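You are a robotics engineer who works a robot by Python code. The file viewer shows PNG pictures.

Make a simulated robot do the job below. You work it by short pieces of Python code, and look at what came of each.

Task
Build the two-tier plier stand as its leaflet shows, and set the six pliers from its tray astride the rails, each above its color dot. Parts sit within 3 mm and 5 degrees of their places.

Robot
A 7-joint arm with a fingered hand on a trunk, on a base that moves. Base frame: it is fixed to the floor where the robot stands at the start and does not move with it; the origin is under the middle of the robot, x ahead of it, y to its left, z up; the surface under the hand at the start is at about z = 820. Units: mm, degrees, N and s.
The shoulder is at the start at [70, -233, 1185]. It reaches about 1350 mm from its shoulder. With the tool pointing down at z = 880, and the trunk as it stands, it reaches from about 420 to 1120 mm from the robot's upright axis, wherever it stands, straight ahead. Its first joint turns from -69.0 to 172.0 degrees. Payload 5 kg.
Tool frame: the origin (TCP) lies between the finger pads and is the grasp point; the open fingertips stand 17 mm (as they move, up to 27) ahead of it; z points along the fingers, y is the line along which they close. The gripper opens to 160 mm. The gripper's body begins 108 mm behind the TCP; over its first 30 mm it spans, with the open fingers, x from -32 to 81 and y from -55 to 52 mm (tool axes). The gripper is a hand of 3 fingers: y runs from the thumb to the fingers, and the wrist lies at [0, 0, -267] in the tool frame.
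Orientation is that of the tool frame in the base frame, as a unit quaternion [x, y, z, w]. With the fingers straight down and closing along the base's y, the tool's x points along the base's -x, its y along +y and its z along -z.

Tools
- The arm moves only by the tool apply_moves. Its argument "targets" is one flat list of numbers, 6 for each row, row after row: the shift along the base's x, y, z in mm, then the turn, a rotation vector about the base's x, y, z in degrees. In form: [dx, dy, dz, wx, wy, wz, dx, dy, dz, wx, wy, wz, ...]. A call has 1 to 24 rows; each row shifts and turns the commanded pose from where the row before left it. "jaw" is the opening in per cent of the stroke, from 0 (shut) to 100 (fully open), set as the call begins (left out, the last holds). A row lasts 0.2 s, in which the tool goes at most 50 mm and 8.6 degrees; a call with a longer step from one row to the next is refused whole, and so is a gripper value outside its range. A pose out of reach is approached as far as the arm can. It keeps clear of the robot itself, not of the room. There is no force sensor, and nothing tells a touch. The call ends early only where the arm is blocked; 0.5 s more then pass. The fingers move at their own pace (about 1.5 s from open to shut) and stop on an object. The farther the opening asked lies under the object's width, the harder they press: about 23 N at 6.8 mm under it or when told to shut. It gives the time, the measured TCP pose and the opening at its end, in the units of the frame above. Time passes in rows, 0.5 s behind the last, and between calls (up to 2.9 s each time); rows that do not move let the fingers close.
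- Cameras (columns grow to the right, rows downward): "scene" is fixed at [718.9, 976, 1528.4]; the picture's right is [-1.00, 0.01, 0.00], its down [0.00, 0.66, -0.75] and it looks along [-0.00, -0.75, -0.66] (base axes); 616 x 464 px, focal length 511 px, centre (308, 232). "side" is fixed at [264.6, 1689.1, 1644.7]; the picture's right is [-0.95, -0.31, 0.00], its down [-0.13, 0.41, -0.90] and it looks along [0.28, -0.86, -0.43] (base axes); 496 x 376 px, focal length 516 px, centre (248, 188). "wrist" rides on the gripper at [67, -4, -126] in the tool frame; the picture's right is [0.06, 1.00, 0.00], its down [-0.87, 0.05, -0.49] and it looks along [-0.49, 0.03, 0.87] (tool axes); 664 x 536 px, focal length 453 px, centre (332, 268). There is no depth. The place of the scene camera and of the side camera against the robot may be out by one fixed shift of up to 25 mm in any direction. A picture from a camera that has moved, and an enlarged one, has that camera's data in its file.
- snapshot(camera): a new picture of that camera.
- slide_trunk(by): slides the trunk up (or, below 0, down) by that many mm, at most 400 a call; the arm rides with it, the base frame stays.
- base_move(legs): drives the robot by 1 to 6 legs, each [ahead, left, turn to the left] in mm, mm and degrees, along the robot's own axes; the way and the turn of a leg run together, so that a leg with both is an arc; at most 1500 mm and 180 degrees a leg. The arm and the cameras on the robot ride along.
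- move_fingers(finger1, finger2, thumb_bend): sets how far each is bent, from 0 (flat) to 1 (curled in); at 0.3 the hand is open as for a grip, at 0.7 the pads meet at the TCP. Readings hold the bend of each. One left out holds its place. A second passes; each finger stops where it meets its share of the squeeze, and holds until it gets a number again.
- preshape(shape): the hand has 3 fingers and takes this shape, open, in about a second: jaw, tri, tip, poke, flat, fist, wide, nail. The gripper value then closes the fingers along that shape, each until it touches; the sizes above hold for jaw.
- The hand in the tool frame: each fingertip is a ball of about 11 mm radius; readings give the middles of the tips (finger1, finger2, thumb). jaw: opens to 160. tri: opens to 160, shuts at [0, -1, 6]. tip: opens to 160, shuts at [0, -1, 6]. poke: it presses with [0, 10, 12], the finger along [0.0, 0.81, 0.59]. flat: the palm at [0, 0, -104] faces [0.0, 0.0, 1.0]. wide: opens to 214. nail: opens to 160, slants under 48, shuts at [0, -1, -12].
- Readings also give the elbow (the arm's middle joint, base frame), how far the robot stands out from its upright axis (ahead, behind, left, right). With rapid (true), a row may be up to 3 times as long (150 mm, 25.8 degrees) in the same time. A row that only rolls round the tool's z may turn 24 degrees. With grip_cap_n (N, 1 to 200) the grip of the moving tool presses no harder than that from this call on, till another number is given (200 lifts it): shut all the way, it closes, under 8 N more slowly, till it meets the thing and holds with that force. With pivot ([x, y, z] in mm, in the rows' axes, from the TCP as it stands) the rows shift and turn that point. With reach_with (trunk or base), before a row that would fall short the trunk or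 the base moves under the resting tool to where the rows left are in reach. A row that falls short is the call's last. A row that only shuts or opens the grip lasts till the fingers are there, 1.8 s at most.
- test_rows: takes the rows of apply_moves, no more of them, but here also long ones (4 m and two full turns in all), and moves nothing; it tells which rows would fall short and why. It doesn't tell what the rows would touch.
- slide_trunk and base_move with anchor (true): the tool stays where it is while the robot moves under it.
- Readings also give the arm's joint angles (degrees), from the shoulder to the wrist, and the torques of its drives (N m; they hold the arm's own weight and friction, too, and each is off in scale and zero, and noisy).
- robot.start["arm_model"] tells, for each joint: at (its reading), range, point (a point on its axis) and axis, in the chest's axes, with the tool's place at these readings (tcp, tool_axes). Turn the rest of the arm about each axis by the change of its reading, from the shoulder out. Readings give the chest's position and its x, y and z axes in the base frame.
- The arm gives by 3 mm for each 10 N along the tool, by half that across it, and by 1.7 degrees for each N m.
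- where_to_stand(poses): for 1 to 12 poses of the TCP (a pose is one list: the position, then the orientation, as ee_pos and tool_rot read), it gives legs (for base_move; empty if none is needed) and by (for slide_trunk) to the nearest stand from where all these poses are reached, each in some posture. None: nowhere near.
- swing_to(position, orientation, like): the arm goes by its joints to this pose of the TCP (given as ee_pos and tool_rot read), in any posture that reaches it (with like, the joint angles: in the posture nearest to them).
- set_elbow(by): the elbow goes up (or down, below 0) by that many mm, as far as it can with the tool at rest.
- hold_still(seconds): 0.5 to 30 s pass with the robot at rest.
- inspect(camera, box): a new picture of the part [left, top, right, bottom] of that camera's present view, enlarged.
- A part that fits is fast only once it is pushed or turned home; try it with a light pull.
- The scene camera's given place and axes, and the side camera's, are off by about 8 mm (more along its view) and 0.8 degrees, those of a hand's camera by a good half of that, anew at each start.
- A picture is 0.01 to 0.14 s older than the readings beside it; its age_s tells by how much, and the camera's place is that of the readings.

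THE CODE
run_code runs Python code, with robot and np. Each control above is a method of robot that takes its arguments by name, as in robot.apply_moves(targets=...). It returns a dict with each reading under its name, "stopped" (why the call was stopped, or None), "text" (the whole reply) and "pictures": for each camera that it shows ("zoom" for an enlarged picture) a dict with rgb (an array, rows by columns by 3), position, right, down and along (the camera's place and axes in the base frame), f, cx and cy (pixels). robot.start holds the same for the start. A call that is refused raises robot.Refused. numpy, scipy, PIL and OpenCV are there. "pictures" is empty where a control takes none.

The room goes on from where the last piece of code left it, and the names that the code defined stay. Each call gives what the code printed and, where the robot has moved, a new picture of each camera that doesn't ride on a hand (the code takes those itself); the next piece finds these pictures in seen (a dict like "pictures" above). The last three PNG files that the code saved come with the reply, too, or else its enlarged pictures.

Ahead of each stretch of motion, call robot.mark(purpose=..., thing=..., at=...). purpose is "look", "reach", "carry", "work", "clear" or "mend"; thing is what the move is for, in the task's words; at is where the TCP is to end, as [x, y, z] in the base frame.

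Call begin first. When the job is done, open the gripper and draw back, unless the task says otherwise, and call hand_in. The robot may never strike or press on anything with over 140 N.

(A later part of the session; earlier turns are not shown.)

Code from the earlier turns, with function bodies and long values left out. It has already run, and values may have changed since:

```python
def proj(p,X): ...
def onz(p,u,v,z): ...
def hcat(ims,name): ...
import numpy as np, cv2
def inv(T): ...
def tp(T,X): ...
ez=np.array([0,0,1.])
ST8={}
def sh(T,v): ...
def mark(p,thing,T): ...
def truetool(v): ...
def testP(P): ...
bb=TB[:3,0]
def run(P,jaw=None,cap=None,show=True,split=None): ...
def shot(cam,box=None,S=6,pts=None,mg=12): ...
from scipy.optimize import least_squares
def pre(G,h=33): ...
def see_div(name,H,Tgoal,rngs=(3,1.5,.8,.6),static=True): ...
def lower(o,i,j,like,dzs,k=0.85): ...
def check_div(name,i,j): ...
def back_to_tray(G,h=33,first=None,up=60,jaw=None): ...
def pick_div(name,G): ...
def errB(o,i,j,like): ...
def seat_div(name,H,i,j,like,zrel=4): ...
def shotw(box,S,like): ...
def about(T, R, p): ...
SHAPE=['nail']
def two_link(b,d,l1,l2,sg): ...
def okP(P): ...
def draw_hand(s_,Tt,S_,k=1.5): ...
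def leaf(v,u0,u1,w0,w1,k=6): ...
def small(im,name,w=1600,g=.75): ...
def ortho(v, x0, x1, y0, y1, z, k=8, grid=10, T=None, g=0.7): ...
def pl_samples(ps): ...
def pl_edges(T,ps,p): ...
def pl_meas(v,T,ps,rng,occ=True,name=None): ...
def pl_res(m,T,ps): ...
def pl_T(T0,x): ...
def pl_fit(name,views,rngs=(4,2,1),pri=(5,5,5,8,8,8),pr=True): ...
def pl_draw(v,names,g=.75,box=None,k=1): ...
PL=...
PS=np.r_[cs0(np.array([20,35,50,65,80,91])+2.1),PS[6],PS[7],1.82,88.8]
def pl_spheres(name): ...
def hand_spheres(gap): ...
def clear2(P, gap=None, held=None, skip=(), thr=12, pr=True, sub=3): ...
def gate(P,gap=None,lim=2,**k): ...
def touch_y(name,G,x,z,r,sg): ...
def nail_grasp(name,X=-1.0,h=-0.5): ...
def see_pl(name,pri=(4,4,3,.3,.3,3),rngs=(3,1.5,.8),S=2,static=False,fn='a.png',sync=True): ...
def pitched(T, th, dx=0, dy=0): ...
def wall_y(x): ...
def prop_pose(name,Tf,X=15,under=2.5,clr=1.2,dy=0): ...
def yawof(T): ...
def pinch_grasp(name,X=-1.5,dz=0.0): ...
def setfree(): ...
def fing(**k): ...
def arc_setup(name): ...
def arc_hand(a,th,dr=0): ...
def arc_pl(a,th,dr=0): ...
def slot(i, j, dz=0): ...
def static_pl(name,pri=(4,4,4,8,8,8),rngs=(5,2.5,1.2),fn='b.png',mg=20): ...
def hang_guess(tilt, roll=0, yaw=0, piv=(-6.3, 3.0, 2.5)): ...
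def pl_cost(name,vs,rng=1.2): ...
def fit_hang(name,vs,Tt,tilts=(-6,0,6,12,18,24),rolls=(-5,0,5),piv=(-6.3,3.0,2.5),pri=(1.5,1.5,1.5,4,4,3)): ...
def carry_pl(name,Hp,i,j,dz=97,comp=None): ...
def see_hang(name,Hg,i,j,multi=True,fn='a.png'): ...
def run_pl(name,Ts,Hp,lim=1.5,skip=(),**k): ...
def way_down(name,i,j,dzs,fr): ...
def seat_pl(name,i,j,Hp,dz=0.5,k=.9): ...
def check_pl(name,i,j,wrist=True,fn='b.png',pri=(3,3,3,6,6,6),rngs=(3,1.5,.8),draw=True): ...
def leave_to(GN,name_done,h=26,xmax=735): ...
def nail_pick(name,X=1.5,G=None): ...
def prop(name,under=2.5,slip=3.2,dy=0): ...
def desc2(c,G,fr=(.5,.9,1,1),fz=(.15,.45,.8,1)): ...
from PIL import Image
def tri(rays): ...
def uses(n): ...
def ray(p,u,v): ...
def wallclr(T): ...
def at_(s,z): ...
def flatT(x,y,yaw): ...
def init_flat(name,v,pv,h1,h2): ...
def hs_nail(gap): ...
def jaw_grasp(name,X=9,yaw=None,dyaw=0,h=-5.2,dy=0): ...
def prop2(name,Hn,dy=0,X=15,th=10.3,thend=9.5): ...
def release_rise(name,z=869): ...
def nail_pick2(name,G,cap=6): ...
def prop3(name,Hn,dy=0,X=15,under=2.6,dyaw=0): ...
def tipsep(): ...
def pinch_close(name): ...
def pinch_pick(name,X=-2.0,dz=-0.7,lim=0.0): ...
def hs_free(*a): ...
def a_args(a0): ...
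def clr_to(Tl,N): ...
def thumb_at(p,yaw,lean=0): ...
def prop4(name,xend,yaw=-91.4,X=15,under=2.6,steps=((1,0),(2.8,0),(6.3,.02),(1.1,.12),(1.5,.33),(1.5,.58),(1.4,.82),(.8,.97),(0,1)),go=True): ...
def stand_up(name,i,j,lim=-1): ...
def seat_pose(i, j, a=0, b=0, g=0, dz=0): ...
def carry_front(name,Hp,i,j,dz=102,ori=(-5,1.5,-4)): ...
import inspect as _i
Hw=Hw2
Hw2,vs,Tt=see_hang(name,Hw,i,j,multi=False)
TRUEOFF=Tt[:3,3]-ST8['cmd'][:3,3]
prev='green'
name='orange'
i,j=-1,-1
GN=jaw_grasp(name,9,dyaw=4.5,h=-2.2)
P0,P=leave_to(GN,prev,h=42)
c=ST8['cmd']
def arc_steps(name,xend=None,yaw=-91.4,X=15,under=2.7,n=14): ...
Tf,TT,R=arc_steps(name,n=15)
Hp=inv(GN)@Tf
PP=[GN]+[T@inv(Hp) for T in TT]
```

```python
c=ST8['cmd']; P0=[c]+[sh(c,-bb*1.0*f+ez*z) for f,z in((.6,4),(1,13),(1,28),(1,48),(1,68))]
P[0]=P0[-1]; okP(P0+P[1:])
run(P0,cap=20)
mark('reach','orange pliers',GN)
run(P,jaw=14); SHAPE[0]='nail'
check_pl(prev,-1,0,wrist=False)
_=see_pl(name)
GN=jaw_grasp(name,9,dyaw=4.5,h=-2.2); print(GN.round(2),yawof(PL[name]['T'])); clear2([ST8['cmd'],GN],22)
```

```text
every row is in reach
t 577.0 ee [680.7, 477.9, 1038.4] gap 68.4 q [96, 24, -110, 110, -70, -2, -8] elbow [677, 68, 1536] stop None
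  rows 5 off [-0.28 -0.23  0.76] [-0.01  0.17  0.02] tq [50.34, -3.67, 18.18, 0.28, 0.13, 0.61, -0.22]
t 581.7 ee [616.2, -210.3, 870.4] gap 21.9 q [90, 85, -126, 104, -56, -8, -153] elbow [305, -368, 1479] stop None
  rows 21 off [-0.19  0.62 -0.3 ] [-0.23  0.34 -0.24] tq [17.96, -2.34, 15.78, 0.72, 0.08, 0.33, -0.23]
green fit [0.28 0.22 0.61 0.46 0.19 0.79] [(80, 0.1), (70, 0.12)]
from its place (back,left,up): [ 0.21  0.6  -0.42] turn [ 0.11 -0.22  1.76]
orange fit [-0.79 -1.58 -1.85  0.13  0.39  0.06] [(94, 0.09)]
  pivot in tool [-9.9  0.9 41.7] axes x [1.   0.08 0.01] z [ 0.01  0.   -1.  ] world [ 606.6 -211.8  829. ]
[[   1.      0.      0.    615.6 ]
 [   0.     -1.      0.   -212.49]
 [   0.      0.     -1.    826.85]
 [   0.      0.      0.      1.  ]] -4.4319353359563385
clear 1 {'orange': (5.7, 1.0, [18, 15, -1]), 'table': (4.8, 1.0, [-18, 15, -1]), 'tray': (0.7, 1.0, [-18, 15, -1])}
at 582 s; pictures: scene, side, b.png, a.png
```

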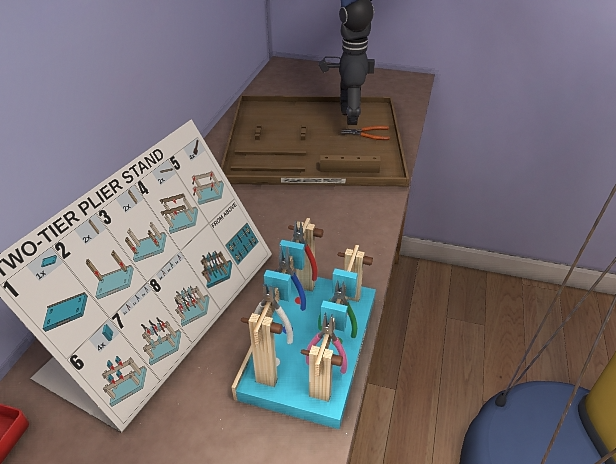

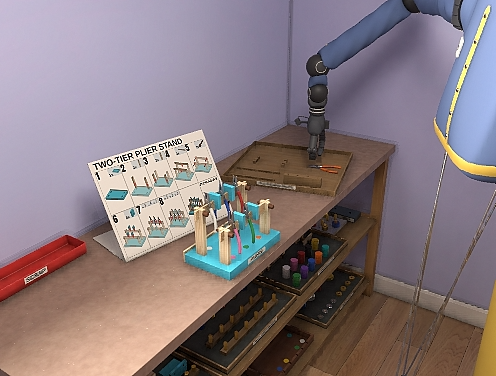

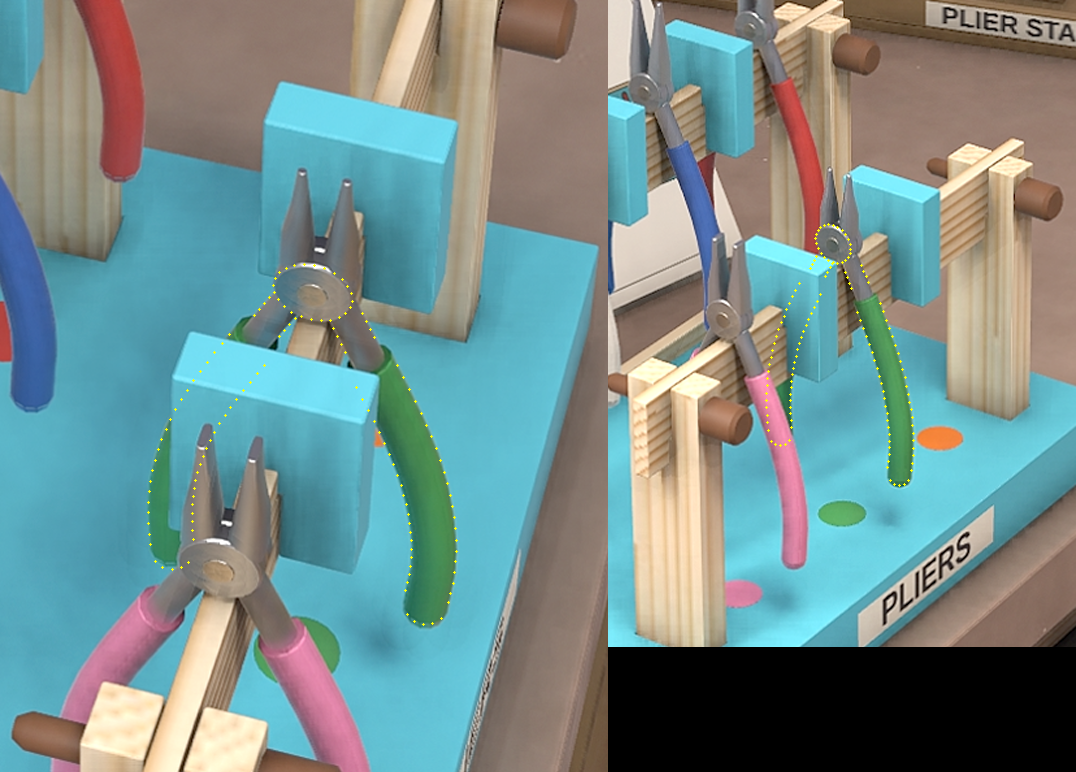

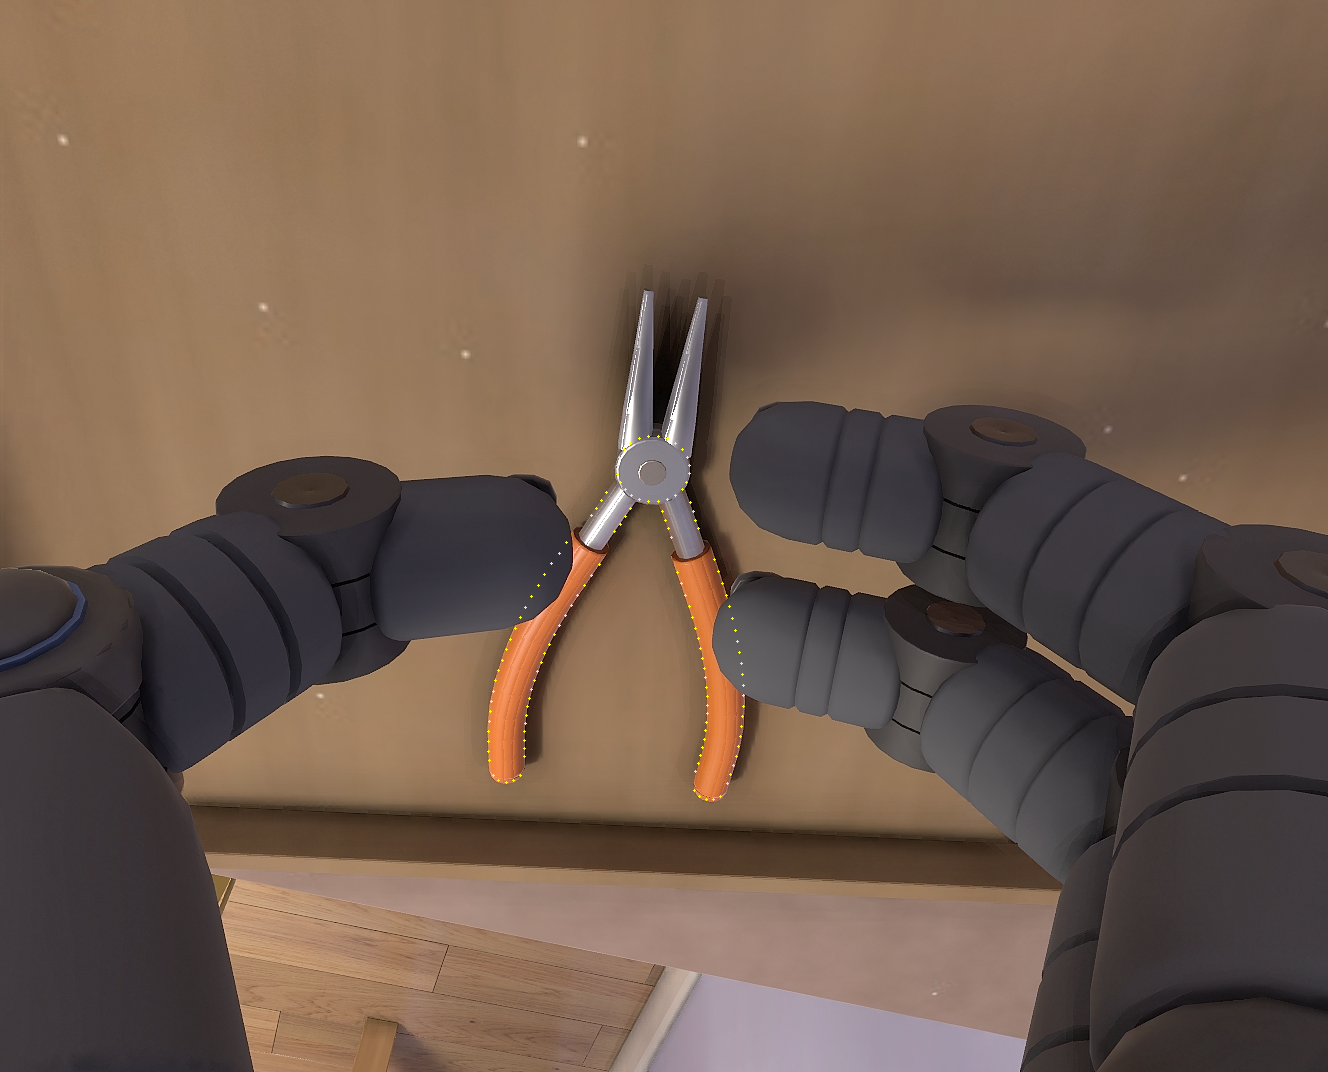

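```python
G=GN.copy(); G[2,3]=828.2
Hn=nail_pick2(name,G); print(ST8['r']['finger_gap'])
```

```text
clear 5 {'orange': (5.7, 5.0, [18, 15, -1]), 'tray': (2.1, 5.0, [-18, 15, -1]), 'table': (6.2, 5.0, [-18, 15, -1])}
every row is in reach
t 582.9 ee [615.3, -211.0, 829.0] gap 21.9 q [84, 82, -124, 101, -51, -8, -153] elbow [324, -361, 1467] stop None
  rows 5 off [-0.3   1.49  0.8 ] [-0.23  0.34 -0.3 ] tq [19.92, 5.67, 14.58, 0.46, 0.2, 0.26, -0.17]
orange fit [-1.17  0.05 -0.99  0.3   0.23 -0.1 ] [(112, 0.1)]
  pivot in tool [-10.1  -0.1   0.1] axes x [1.   0.08 0.01] z [ 0.01  0.01 -1.  ] world [ 605.5 -211.7  828.1]
dz -2.03
t 584.1 ee [615.3, -211.3, 826.7] gap 8.5 q [84, 82, -124, 101, -51, -8, -154] elbow [326, -362, 1464] stop None
  rows 4 off [-0.31  0.55  0.55] [-0.23  0.19 -0.26] tq [19.96, 2.9, 14.74, 0.28, 0.16, 0.35, -0.28]
[[14.5, 12.9, -11.7], [-14.9, 13.7, -12.8], [0.8, -18.1, -13.1]]
orange fit [ 0.29  1.86 -0.73  0.35  0.48  0.41] [(103, 0.1)]
  pivot in tool [-10.2  -2.   -1.3] axes x [1.   0.07 0.02] z [ 0.02  0.01 -1.  ] world [ 605.7 -209.9  827.3]
8.5
at 584 s; pictures: scene, side, a.png, c.png
```

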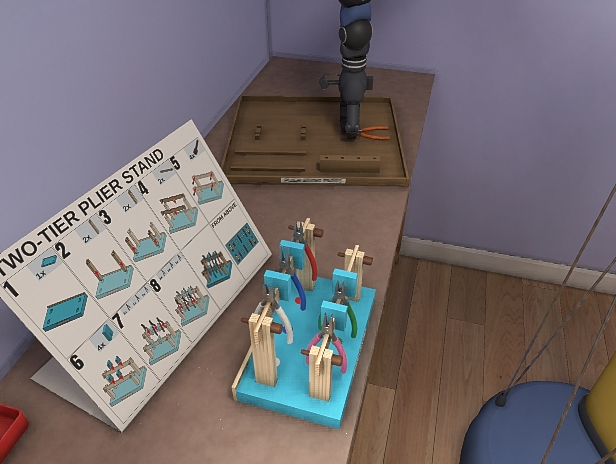

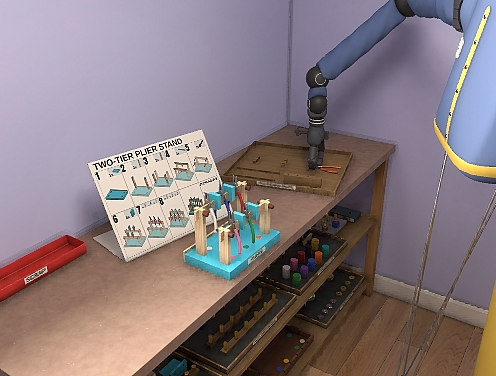

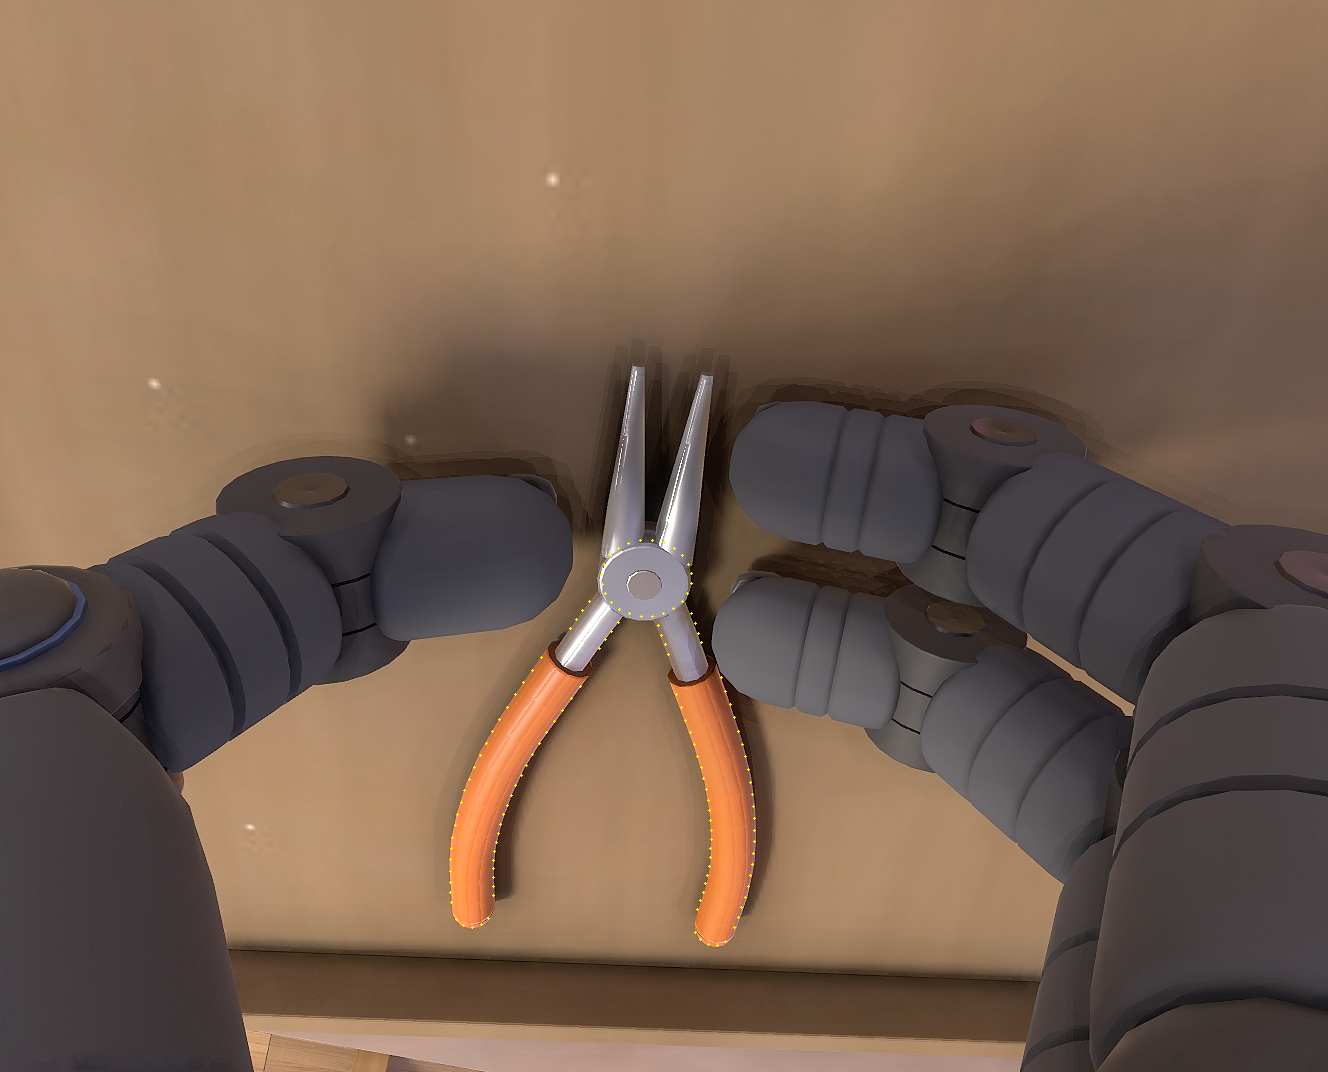

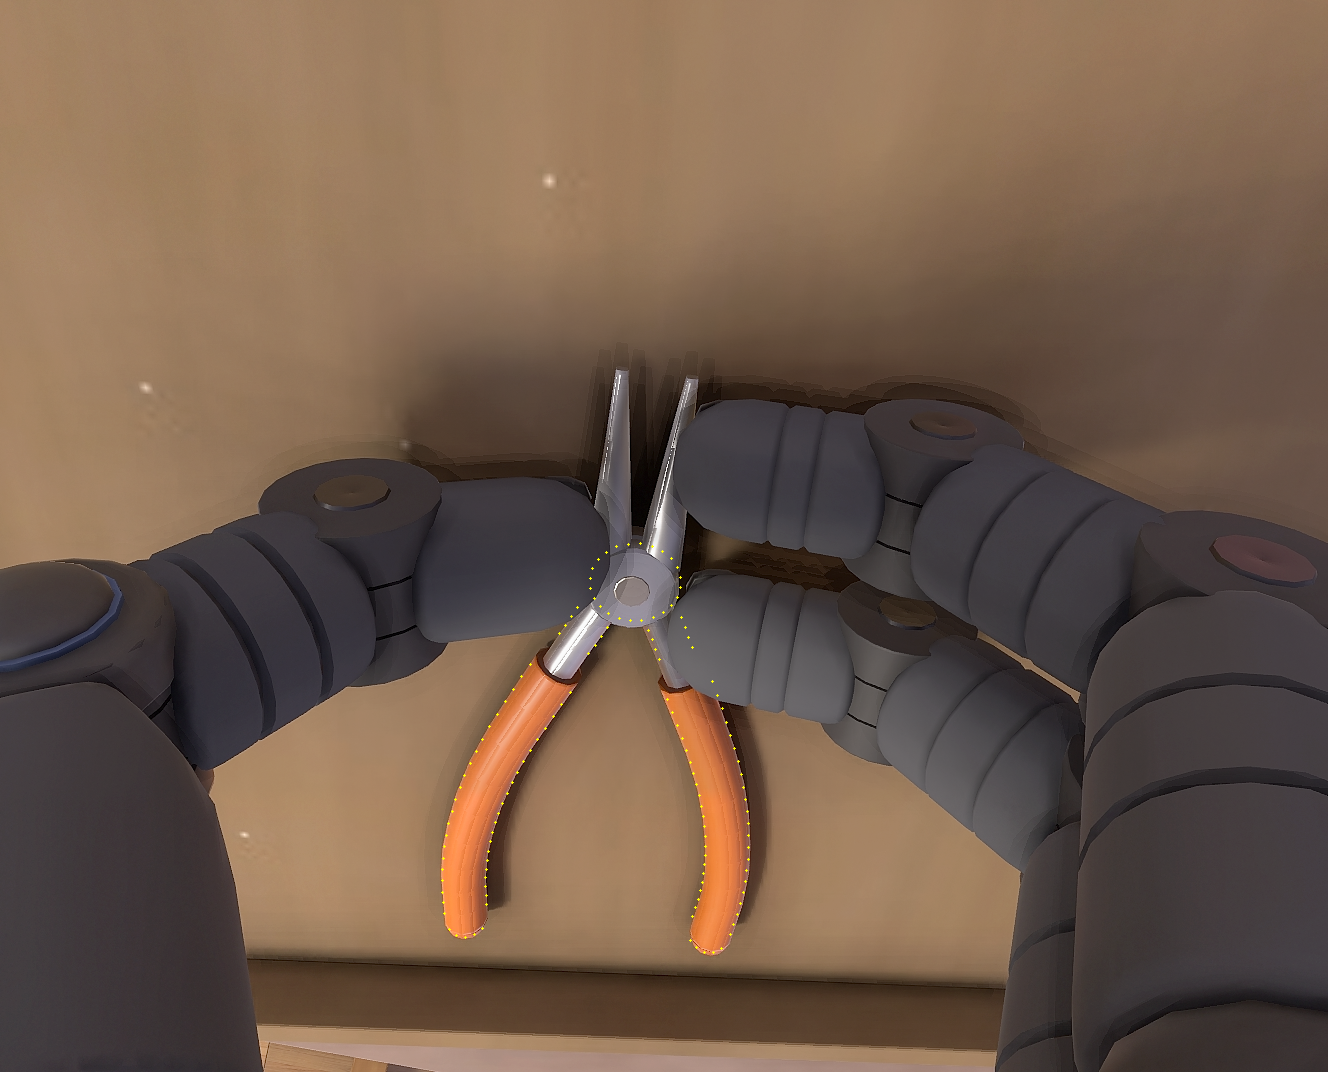

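```python
Tf,TT,R=arc_steps(name,n=15); T0=PL[name]['T']; dz0=830.9-T0[2,3]; c=ST8['cmd'].copy()
Hp=inv(sh(c,[0,0,dz0]))@Tf
n=len(TT); PP=[c]+[sh(T@inv(Hp),[0,0,-dz0*np.clip(1-k/11.,0,1)*(.85)]) for k,T in enumerate(TT)]
print(R,[p[:3,3].round(1).tolist() for p in PP])
clear2(PP,9,held=(name,Hp),skip=(name,),sub=4); gate(PP[2:],9,lim=0.5,skip=(name,),sub=4,pr=False) if False else okP(PP)
mark('carry','orange pliers',PP[-1]); run(PP); print(ST8['r']['fingertips'])
PL[name]['T']=PP[-1]@sh(Hp,[0,0,.6])
Hn,_=see_pl(name,sync=False,pri=(4,4,4,5,5,3),rngs=(3,2,1))
T=PL[name]['T']; print('pivot to wall',(T[1,3]-wall_y(T[0,3])).round(1),ST8['r']['finger_gap'],yawof(T))
```

```text
79.43977048745478 [[615.9, -211.9, 826.0], [615.9, -211.9, 828.3], [615.9, -211.9, 831.7], [617.9, -215.5, 838.0], [622.0, -223.8, 843.9], [628.1, -237.2, 845.0], [633.3, -253.9, 845.3], [636.1, -271.2, 845.6], [636.5, -288.7, 845.8], [634.5, -306.0, 846.1], [630.1, -322.9, 846.4], [623.3, -339.1, 846.7], [614.4, -354.1, 846.9], [604.6, -366.4, 846.9], [596.0, -375.1, 846.9], [590.0, -380.3, 846.6], [587.2, -382.6, 845.6], [587.2, -382.8, 844.2]]
clear 17 {'table': (4.0, 0.0, [18, 16, -1]), 'tray': (-0.1, 0.0, [18, 16, -1]), 'held-table': (0.5, 0.0, [-32, -16, -1]), 'held-tray': (-3.6, 0.0, [-32, -16, -1]), 'held-fwall': (1.8, 17.0, [4, -5, -1]), 'fwall': (4.3, 17.0, [3, -9, -2])}
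every row is in reach
t 587.9 ee [586.9, -382.1, 845.1] gap 7.2 q [78, 89, -116, 92, -54, -10, -80] elbow [262, -380, 1473] stop None
  rows 17 off [-0.34  0.72  0.9 ] [0.01 0.52 0.38] tq [15.29, 8.71, 14.16, -0.87, -0.23, 0.26, -0.24]
[[15.4, 12.6, -11.1], [-14.9, 13.7, -12.8], [0.8, -18.1, -13.1]]
orange fit [ 0.43  4.17 -7.12  2.61 -0.68  0.28] [(105, 0.09)]
  pivot in tool [-15.6  -2.6   5.8] axes x [1.   0.07 0.04] z [ 0.04  0.02 -1.  ] world [ 589.2 -368.4  836.2]
pivot to wall 19.1 7.2 -91.19676860830704
at 588 s; pictures: scene, side, a.png
```

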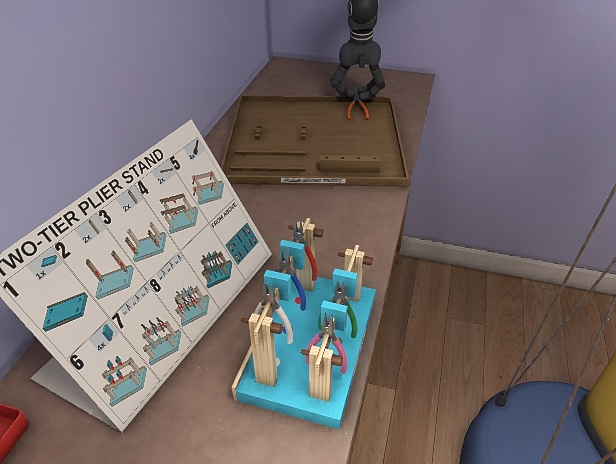

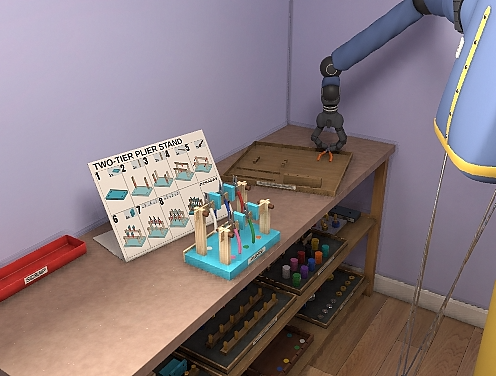

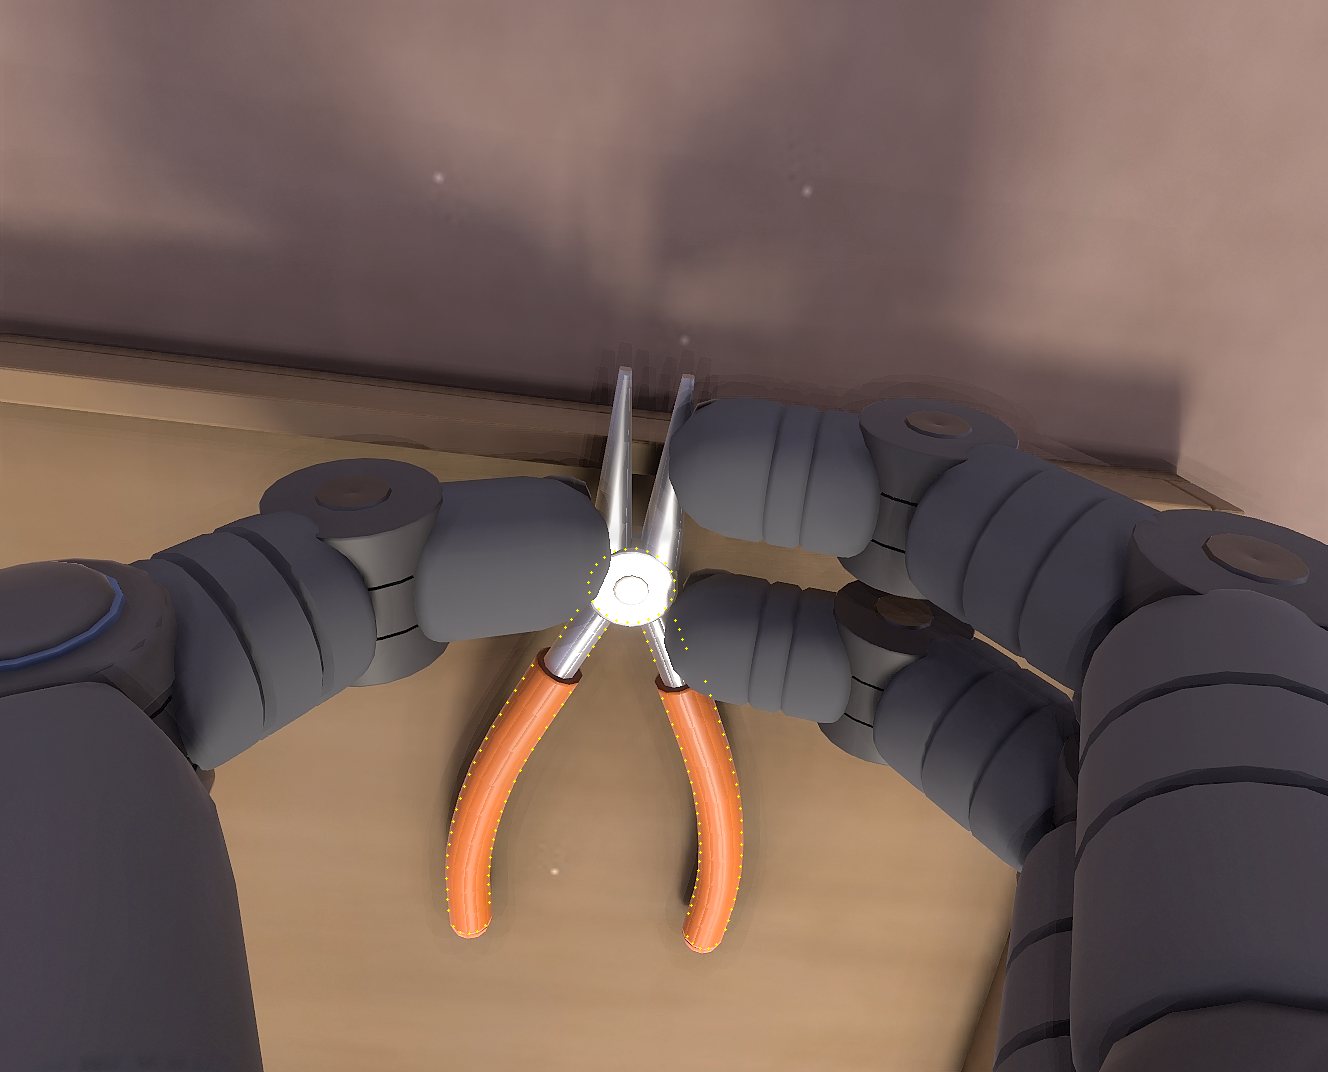

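```python
v=shot('wrist',S=2); Tt=truetool(v)
PL[name]['T']=Tt@Hp
print('pivot by the grip',PL[name]['T'][:3,3].round(1), 'wall',wall_y(590))
im=pl_draw(v,[name]); im=np.ascontiguousarray(im)
import cv2
for z,col in((841.8,(0,255,0)),):
    for x in np.arange(500,700,4.):
        u=proj(v,np.array([[x,wall_y(x),z]]))[0]; cv2.circle(im,(int(u[0]),int(u[1])),2,col,-1)
Image.fromarray(im[250:1000,200:1100]).resize((1350,1125)).save('a.png')
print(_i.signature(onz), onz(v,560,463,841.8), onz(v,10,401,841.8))
print(PS)
```

```text
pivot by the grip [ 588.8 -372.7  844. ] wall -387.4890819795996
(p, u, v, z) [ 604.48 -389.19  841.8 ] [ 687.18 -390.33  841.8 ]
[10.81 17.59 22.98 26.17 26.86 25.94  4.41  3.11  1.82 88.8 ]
at 588 s; pictures: a.png
```

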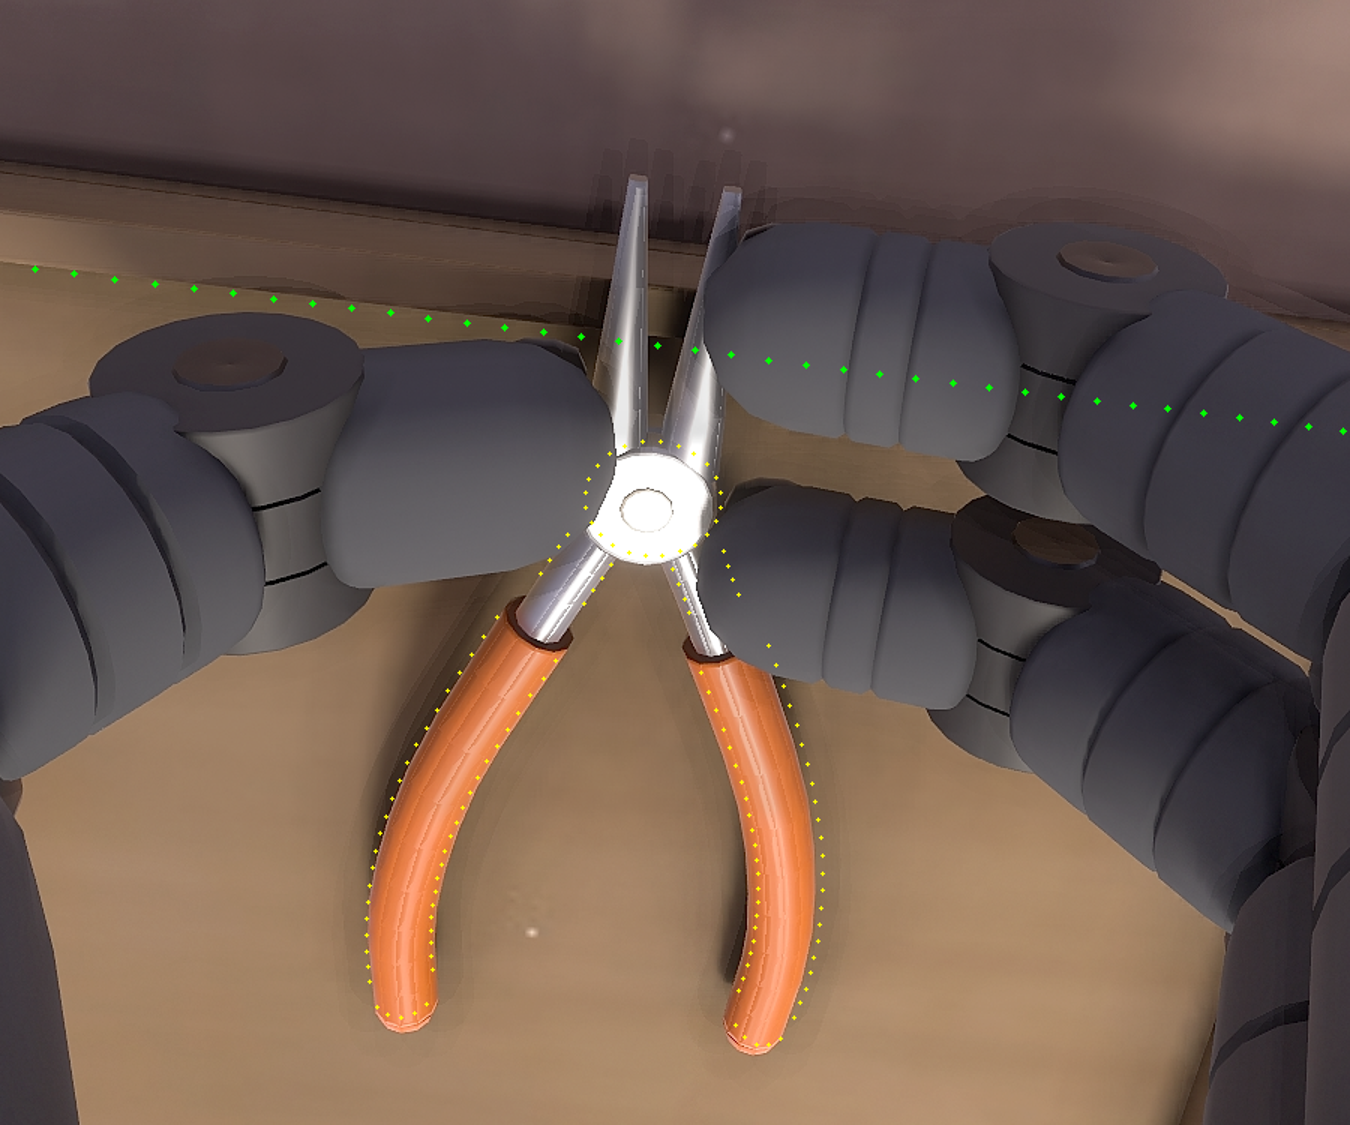

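```python
PS0=PS.copy(); SS=np.array([20,35,50,65,80,91.])
def ps_open(d):
    q=PS0.copy(); r=np.radians(d); q[:6]+=SS*r+ 0; q[9]-=26*r; return q
def pl_fit2(name,views,d0=0,rngs=(3,2,1,.8),pri=(3,3,3,3,3,3,2)):
    T0=PL[name]['T'].copy(); x=np.zeros(7)
    for rg in rngs:
        ms=[pl_meas(v,pl_T(T0,x),ps_open(d0+x[6]),rg,name=name) for v in views]
        f=lambda x:np.concatenate([pl_res(m,pl_T(T0,x),ps_open(d0+x[6]))/m['sig'] for m in ms]+[x/np.array(pri)])
        r=least_squares(f,x,loss='soft_l1',f_scale=1.0); x=r.x
    T=pl_T(T0,x); sd=np.sqrt(np.diag(np.linalg.inv(r.jac.T@r.jac)))
    print(name,'fit',x.round(2),'sd',sd.round(2),[(int(m['ok'].sum()),round(float(np.median(np.abs(pl_res(m,T,ps_open(d0+x[6]))))),2) if m['ok'].any() else None) for m in ms])
    return T,d0+x[6]
Q=tp(PL[name]['T'],pl_spheres(name)[:,:3]); vs=[v,shot('scene',pts=Q,mg=10),shot('side',pts=Q,mg=10)]
for V in ([v],vs,vs[1:]):
    T,d=pl_fit2(name,V,pri=(4,4,4,3,3,3,2)); print(T[:3,3].round(1),'in tool',(inv(Tt)@T)[:3,3].round(1),'end',tp(T,[-88.8,0,0]).round(1),d)
# pivot ray
print(onz(v,631,590,844+3.7),onz(v,631,590,847+3.7))
hcat([pl_draw(s,[name],box=[0,0,3000,3000],k=1.5) for s in vs[1:]],'b.png')
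```

```text
orange fit [ 0.38  2.86 -4.64  1.7  -0.65  0.21 -0.3 ] sd [0.11 0.47 1.11 0.43 0.3  0.12 0.09] [(105, 0.1)]
[ 589.2 -369.9  839.4] in tool [-13.7  -2.5   2.9] end [ 591.1 -281.7  829. ] -0.30177296683517474
orange fit [ 0.39  0.34  1.78 -0.53  0.17  0.13 -0.78] sd [0.09 0.11 0.16 0.15 0.2  0.09 0.03] [(105, 0.18), (114, 0.22), (114, 0.1)]
[ 589.2 -372.4  845.8] in tool [-10.2  -2.4  -3.1] end [ 591.  -284.7  831.9] -0.7839099890035323
orange fit [ 0.04  1.92  2.63 -0.65 -0.29  0.51 -0.8 ] sd [0.14 0.38 0.24 0.19 0.31 0.13 0.05] [(114, 0.11), (114, 0.09)]
[ 588.9 -370.8  846.7] in tool [-11.7  -2.1  -4.2] end [ 590.2 -283.1  832.6] -0.8039021945386563
[ 591.47 -371.22  847.7 ] [ 591.59 -372.59  850.7 ]
at 588 s; pictures: b.png
```

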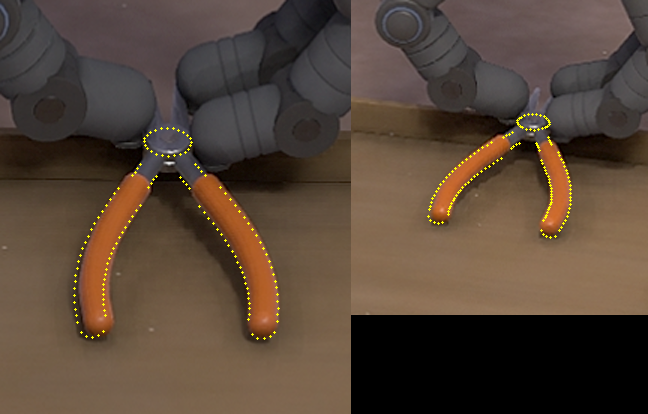

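```python
T,d=pl_fit2(name,vs,pri=(4,4,4,3,3,3,2)); 
PL[name]['T']=pitched(flatT(T[0,3],T[1,3]-1.0,yawof(T)),8.5); print(PL[name]['T'][:3,3])
release_rise(name)
v=shot('wrist',S=2); Tt=truetool(v); Q=tp(PL[name]['T'],pl_spheres(name)[:,:3]); vs=[v,shot('scene',pts=Q,mg=10),shot('side',pts=Q,mg=10)]
for V in ([v],vs,vs[1:]):
    T,d=pl_fit2(name,V,pri=(4,4,4,3,3,3,2)); print(T[:3,3].round(1),'in tool',(inv(Tt)@T)[:3,3].round(1),'end',tp(T,[-88.8,0,0]).round(1),d)
```

```text
orange fit [ 0.39  0.34  1.78 -0.53  0.17  0.13 -0.78] sd [0.09 0.11 0.16 0.15 0.2  0.09 0.03] [(105, 0.18), (114, 0.22), (114, 0.1)]
[ 589.25 -372.43  844.03]
every row is in reach
t 590.0 ee [587.4, -384.2, 868.3] gap 22.8 q [79, 92, -114, 90, -55, 0, -85] elbow [237, -387, 1481] stop None
  rows 4 off [ 0.16 -0.38  0.3 ] [-0.09  0.24  0.2 ] tq [12.35, 6.97, 15.31, -1.44, -0.23, 0.55, -0.3]
  tips [[15.3, 44.6, 0.4], [-15.0, 12.3, -2.8], [0.4, -12.8, -7.3]] [0.54, 0.72, 0.65] None
t 592.6 ee [591.4, -377.9, 869.6] gap 72.6 q [78, 92, -112, 90, -55, 0, -105] elbow [240, -387, 1479] stop None
  rows 4 off [-0.95  0.11  0.1 ] [-0.03  0.16  0.41] tq [13.18, 9.27, 15.07, -1.25, 0.02, 0.62, -0.29]
[[15.1, 61.7, 6.0], [-15.0, 22.2, 7.2], [0.1, -23.4, 4.7]]
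orange fit [ 0.98  0.14 -1.67  0.55 -0.59  0.34] [(67, 0.08)]
  pivot in tool [-6.1 -0.2 27.2] axes x [ 0.9   0.42 -0.14] z [-0.13 -0.05 -0.99] world [ 590.2 -372.3  842.4]
lowest 825.42 to wall 15.2
orange fit [-0.7   1.48 -3.01  0.9  -0.04 -0.26  0.26] sd [0.41 0.7  1.64 0.6  0.38 0.17 0.12] [(66, 0.1)]
[ 589.5 -370.8  839.3] in tool [-7.7 -0.  30.3] end [ 591.3 -282.7  828.5] 0.25787399301886904
orange fit [-0.54  1.49  1.64 -1.46  0.27  0.13 -0.17] sd [0.11 0.17 0.21 0.19 0.25 0.1  0.04] [(64, 0.12), (114, 0.2), (114, 0.1)]
[ 589.7 -370.8  844. ] in tool [-7.7 -0.2 25.6] end [ 590.8 -283.2  829.5] -0.16654878964200903
orange fit [-0.82  2.39  1.76 -0.75  0.3   0.36 -0.01] sd [0.14 0.38 0.24 0.19 0.3  0.13 0.05] [(114, 0.12), (114, 0.1)]
[ 589.4 -369.9  844.1] in tool [-8.6 -0.3 25.5] end [ 590.2 -282.1  830.7] -0.007386340004638771
at 593 s; pictures: scene, side, a.png
```

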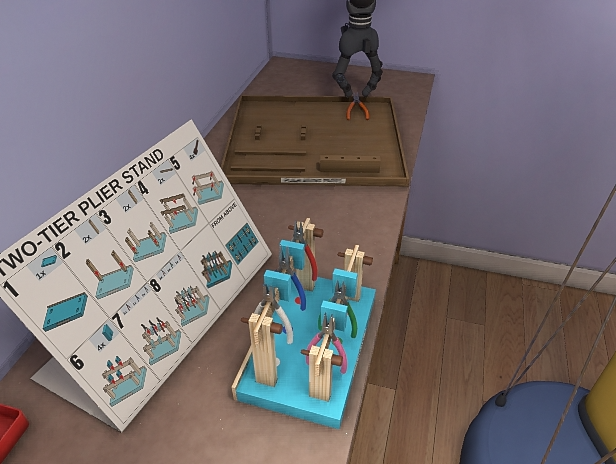

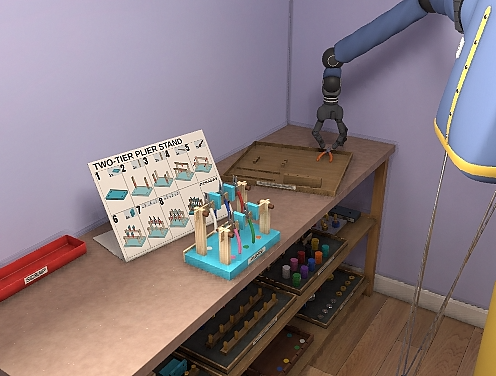

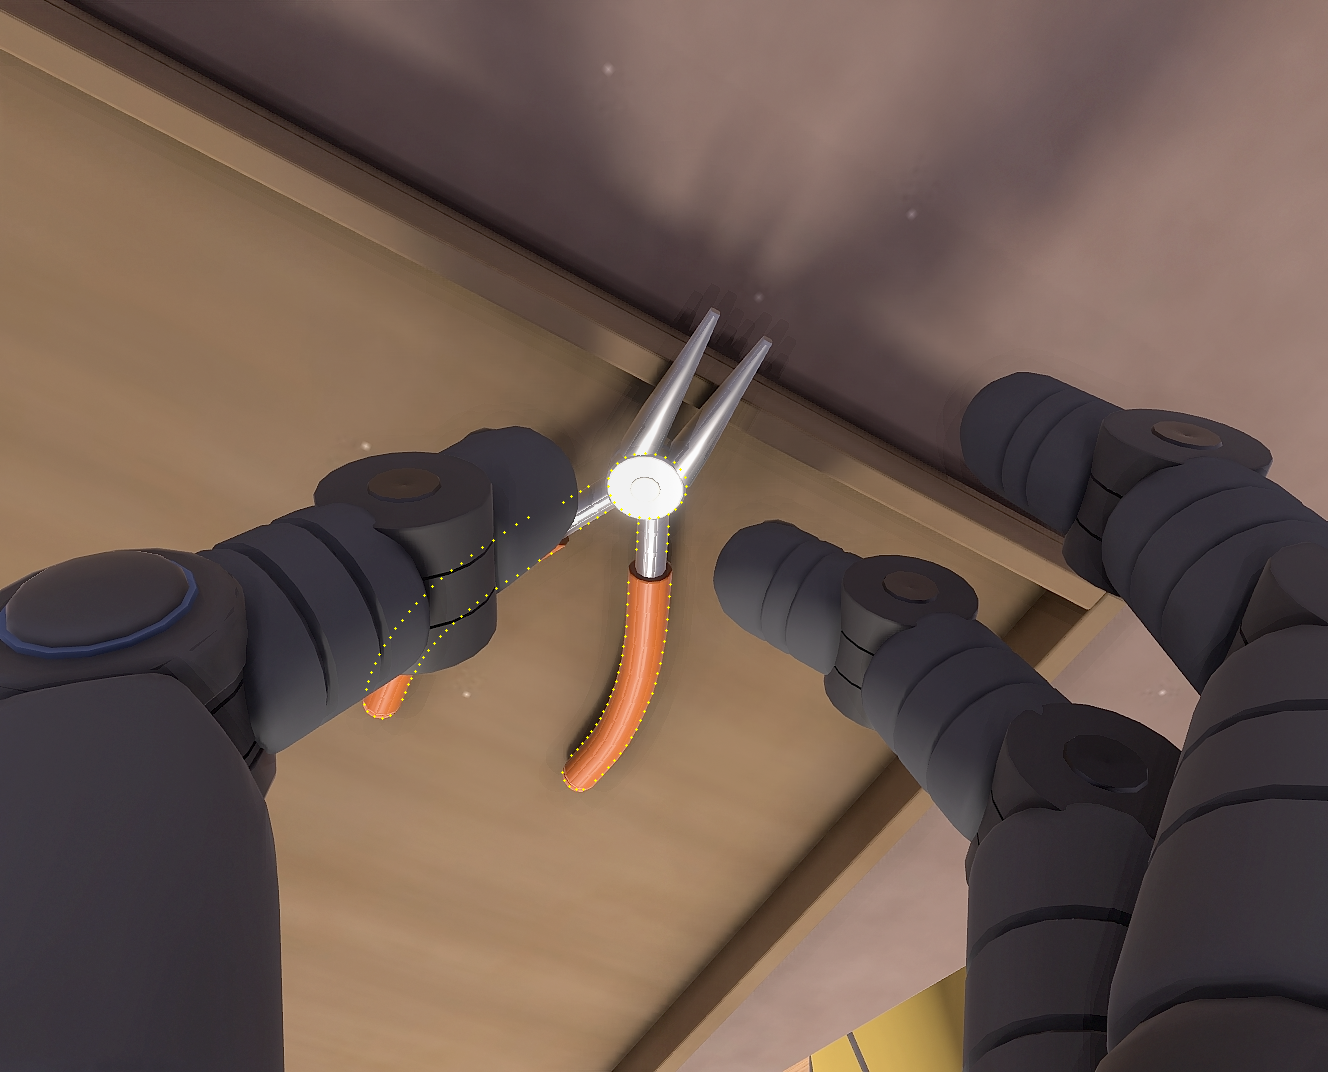

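```python
okk=pinch_pick(name,dz=-1.0,lim=-0.5); print(okk,tipsep(),ST8['r']['fingertips'])
```

```text
clear 4 {'orange': (3.5, 4.0, [0, -23, 6]), 'tray': (-0.7, 4.0, [-18, 20, 20]), 'fwall': (2.1, 4.0, [-15, 29, 0]), 'table': (3.4, 4.0, [-18, 20, 20])}
every row is in reach
Traceback (most recent call last):
  File "code286", line 1, in <module>
    okk=pinch_pick(name,dz=-1.0,lim=-0.5); print(okk,tipsep(),ST8['r']['fingertips'])
  File "code244", line 12, in pinch_pick
    P=desc2(ST8['cmd'],Gp); gate(P,lim=lim); run(P,cap=4); setfree()
                            ~~~~^^^^^^^^^^^
  File "code156", line 50, in gate
    cl=clear2(P,gap,**k); okP(P); bad={a:b for a,b in cl.items() if b[0]<lim}; assert not bad,bad
                                                                                      ^^^^^^^
AssertionError: {'tray': (-0.7, 4.0, [-18, 20, 20])}
at 593 s; pictures: scene, side
```

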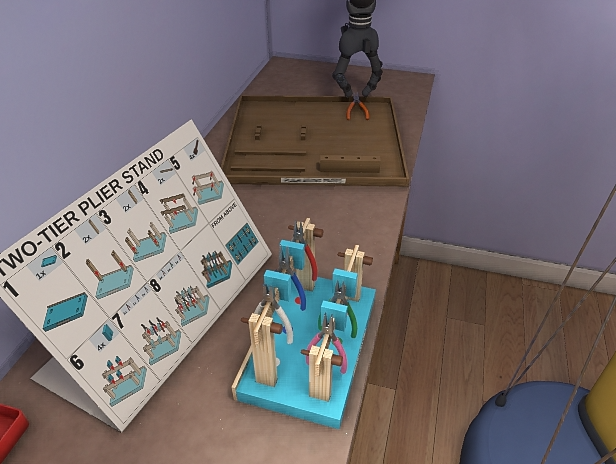

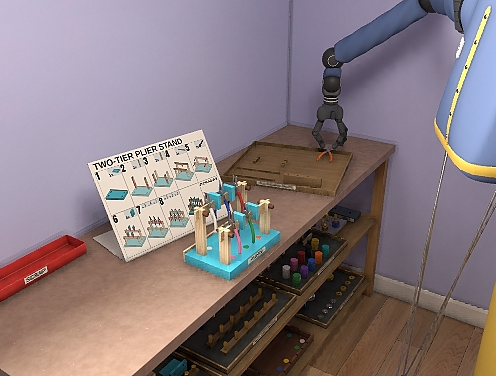

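```python
okk=pinch_pick(name,dz=-0.6,lim=-0.5); print(okk,tipsep(),ST8['r']['fingertips'])
```

```text
clear 4 {'orange': (3.5, 4.0, [0, -23, 6]), 'tray': (-0.3, 4.0, [-18, 20, 20]), 'fwall': (2.3, 4.0, [-15, 29, 0]), 'table': (3.8, 4.0, [-18, 20, 20])}
every row is in reach
t 593.8 ee [591.9, -377.2, 847.6] gap 73.1 q [76, 90, -114, 89, -52, 0, -105] elbow [254, -383, 1476] stop None
  rows 4 off [-1.47  0.25  0.62] [ 0.09  0.35 -0.01] tq [12.77, 9.83, 14.6, -0.68, 0.17, 0.51, -0.25]
orange fit [ 0.12 -0.71  0.57 -0.34  0.87  0.05] [(89, 0.1)]
  pivot in tool [-5.4  0.6  4.4] axes x [ 0.9   0.42 -0.14] z [-0.13 -0.06 -0.99] world [ 590.4 -373.   842.9]
err [ 0.4  -0.37  0.79] [-0.  -0.   0.2]
  tips [[15.3, 62.7, 6.1], [-14.5, 17.4, 6.2], [0.0, -17.7, 4.5]] [0.44, 0.67, 0.67] None t 595.1
t 596.0 ee [592.3, -377.0, 847.7] gap 65.3 q [76, 90, -114, 89, -52, 0, -105] elbow [254, -383, 1476] stop None
  rows 2 off [-0.8   0.7   0.36] [0.09 0.15 0.01] tq [14.95, 11.45, 13.13, -2.86, 0.11, 0.65, -0.27]
[[15.3, 62.7, 6.1], [-15.5, 15.5, 6.5], [0.1, -16.2, 4.1]]
orange fit [-1.36 -0.41  0.14  0.18 -0.21 -0.43] [(77, 0.1)]
  pivot in tool [-5.7  1.8  4.6] axes x [ 0.9   0.42 -0.14] z [-0.13 -0.06 -0.99] world [ 589.  -373.4  843.1]
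True 31.7 [[15.3, 62.7, 6.1], [-15.5, 15.5, 6.5], [0.1, -16.2, 4.1]]
at 596 s; pictures: scene, side, a.png
```

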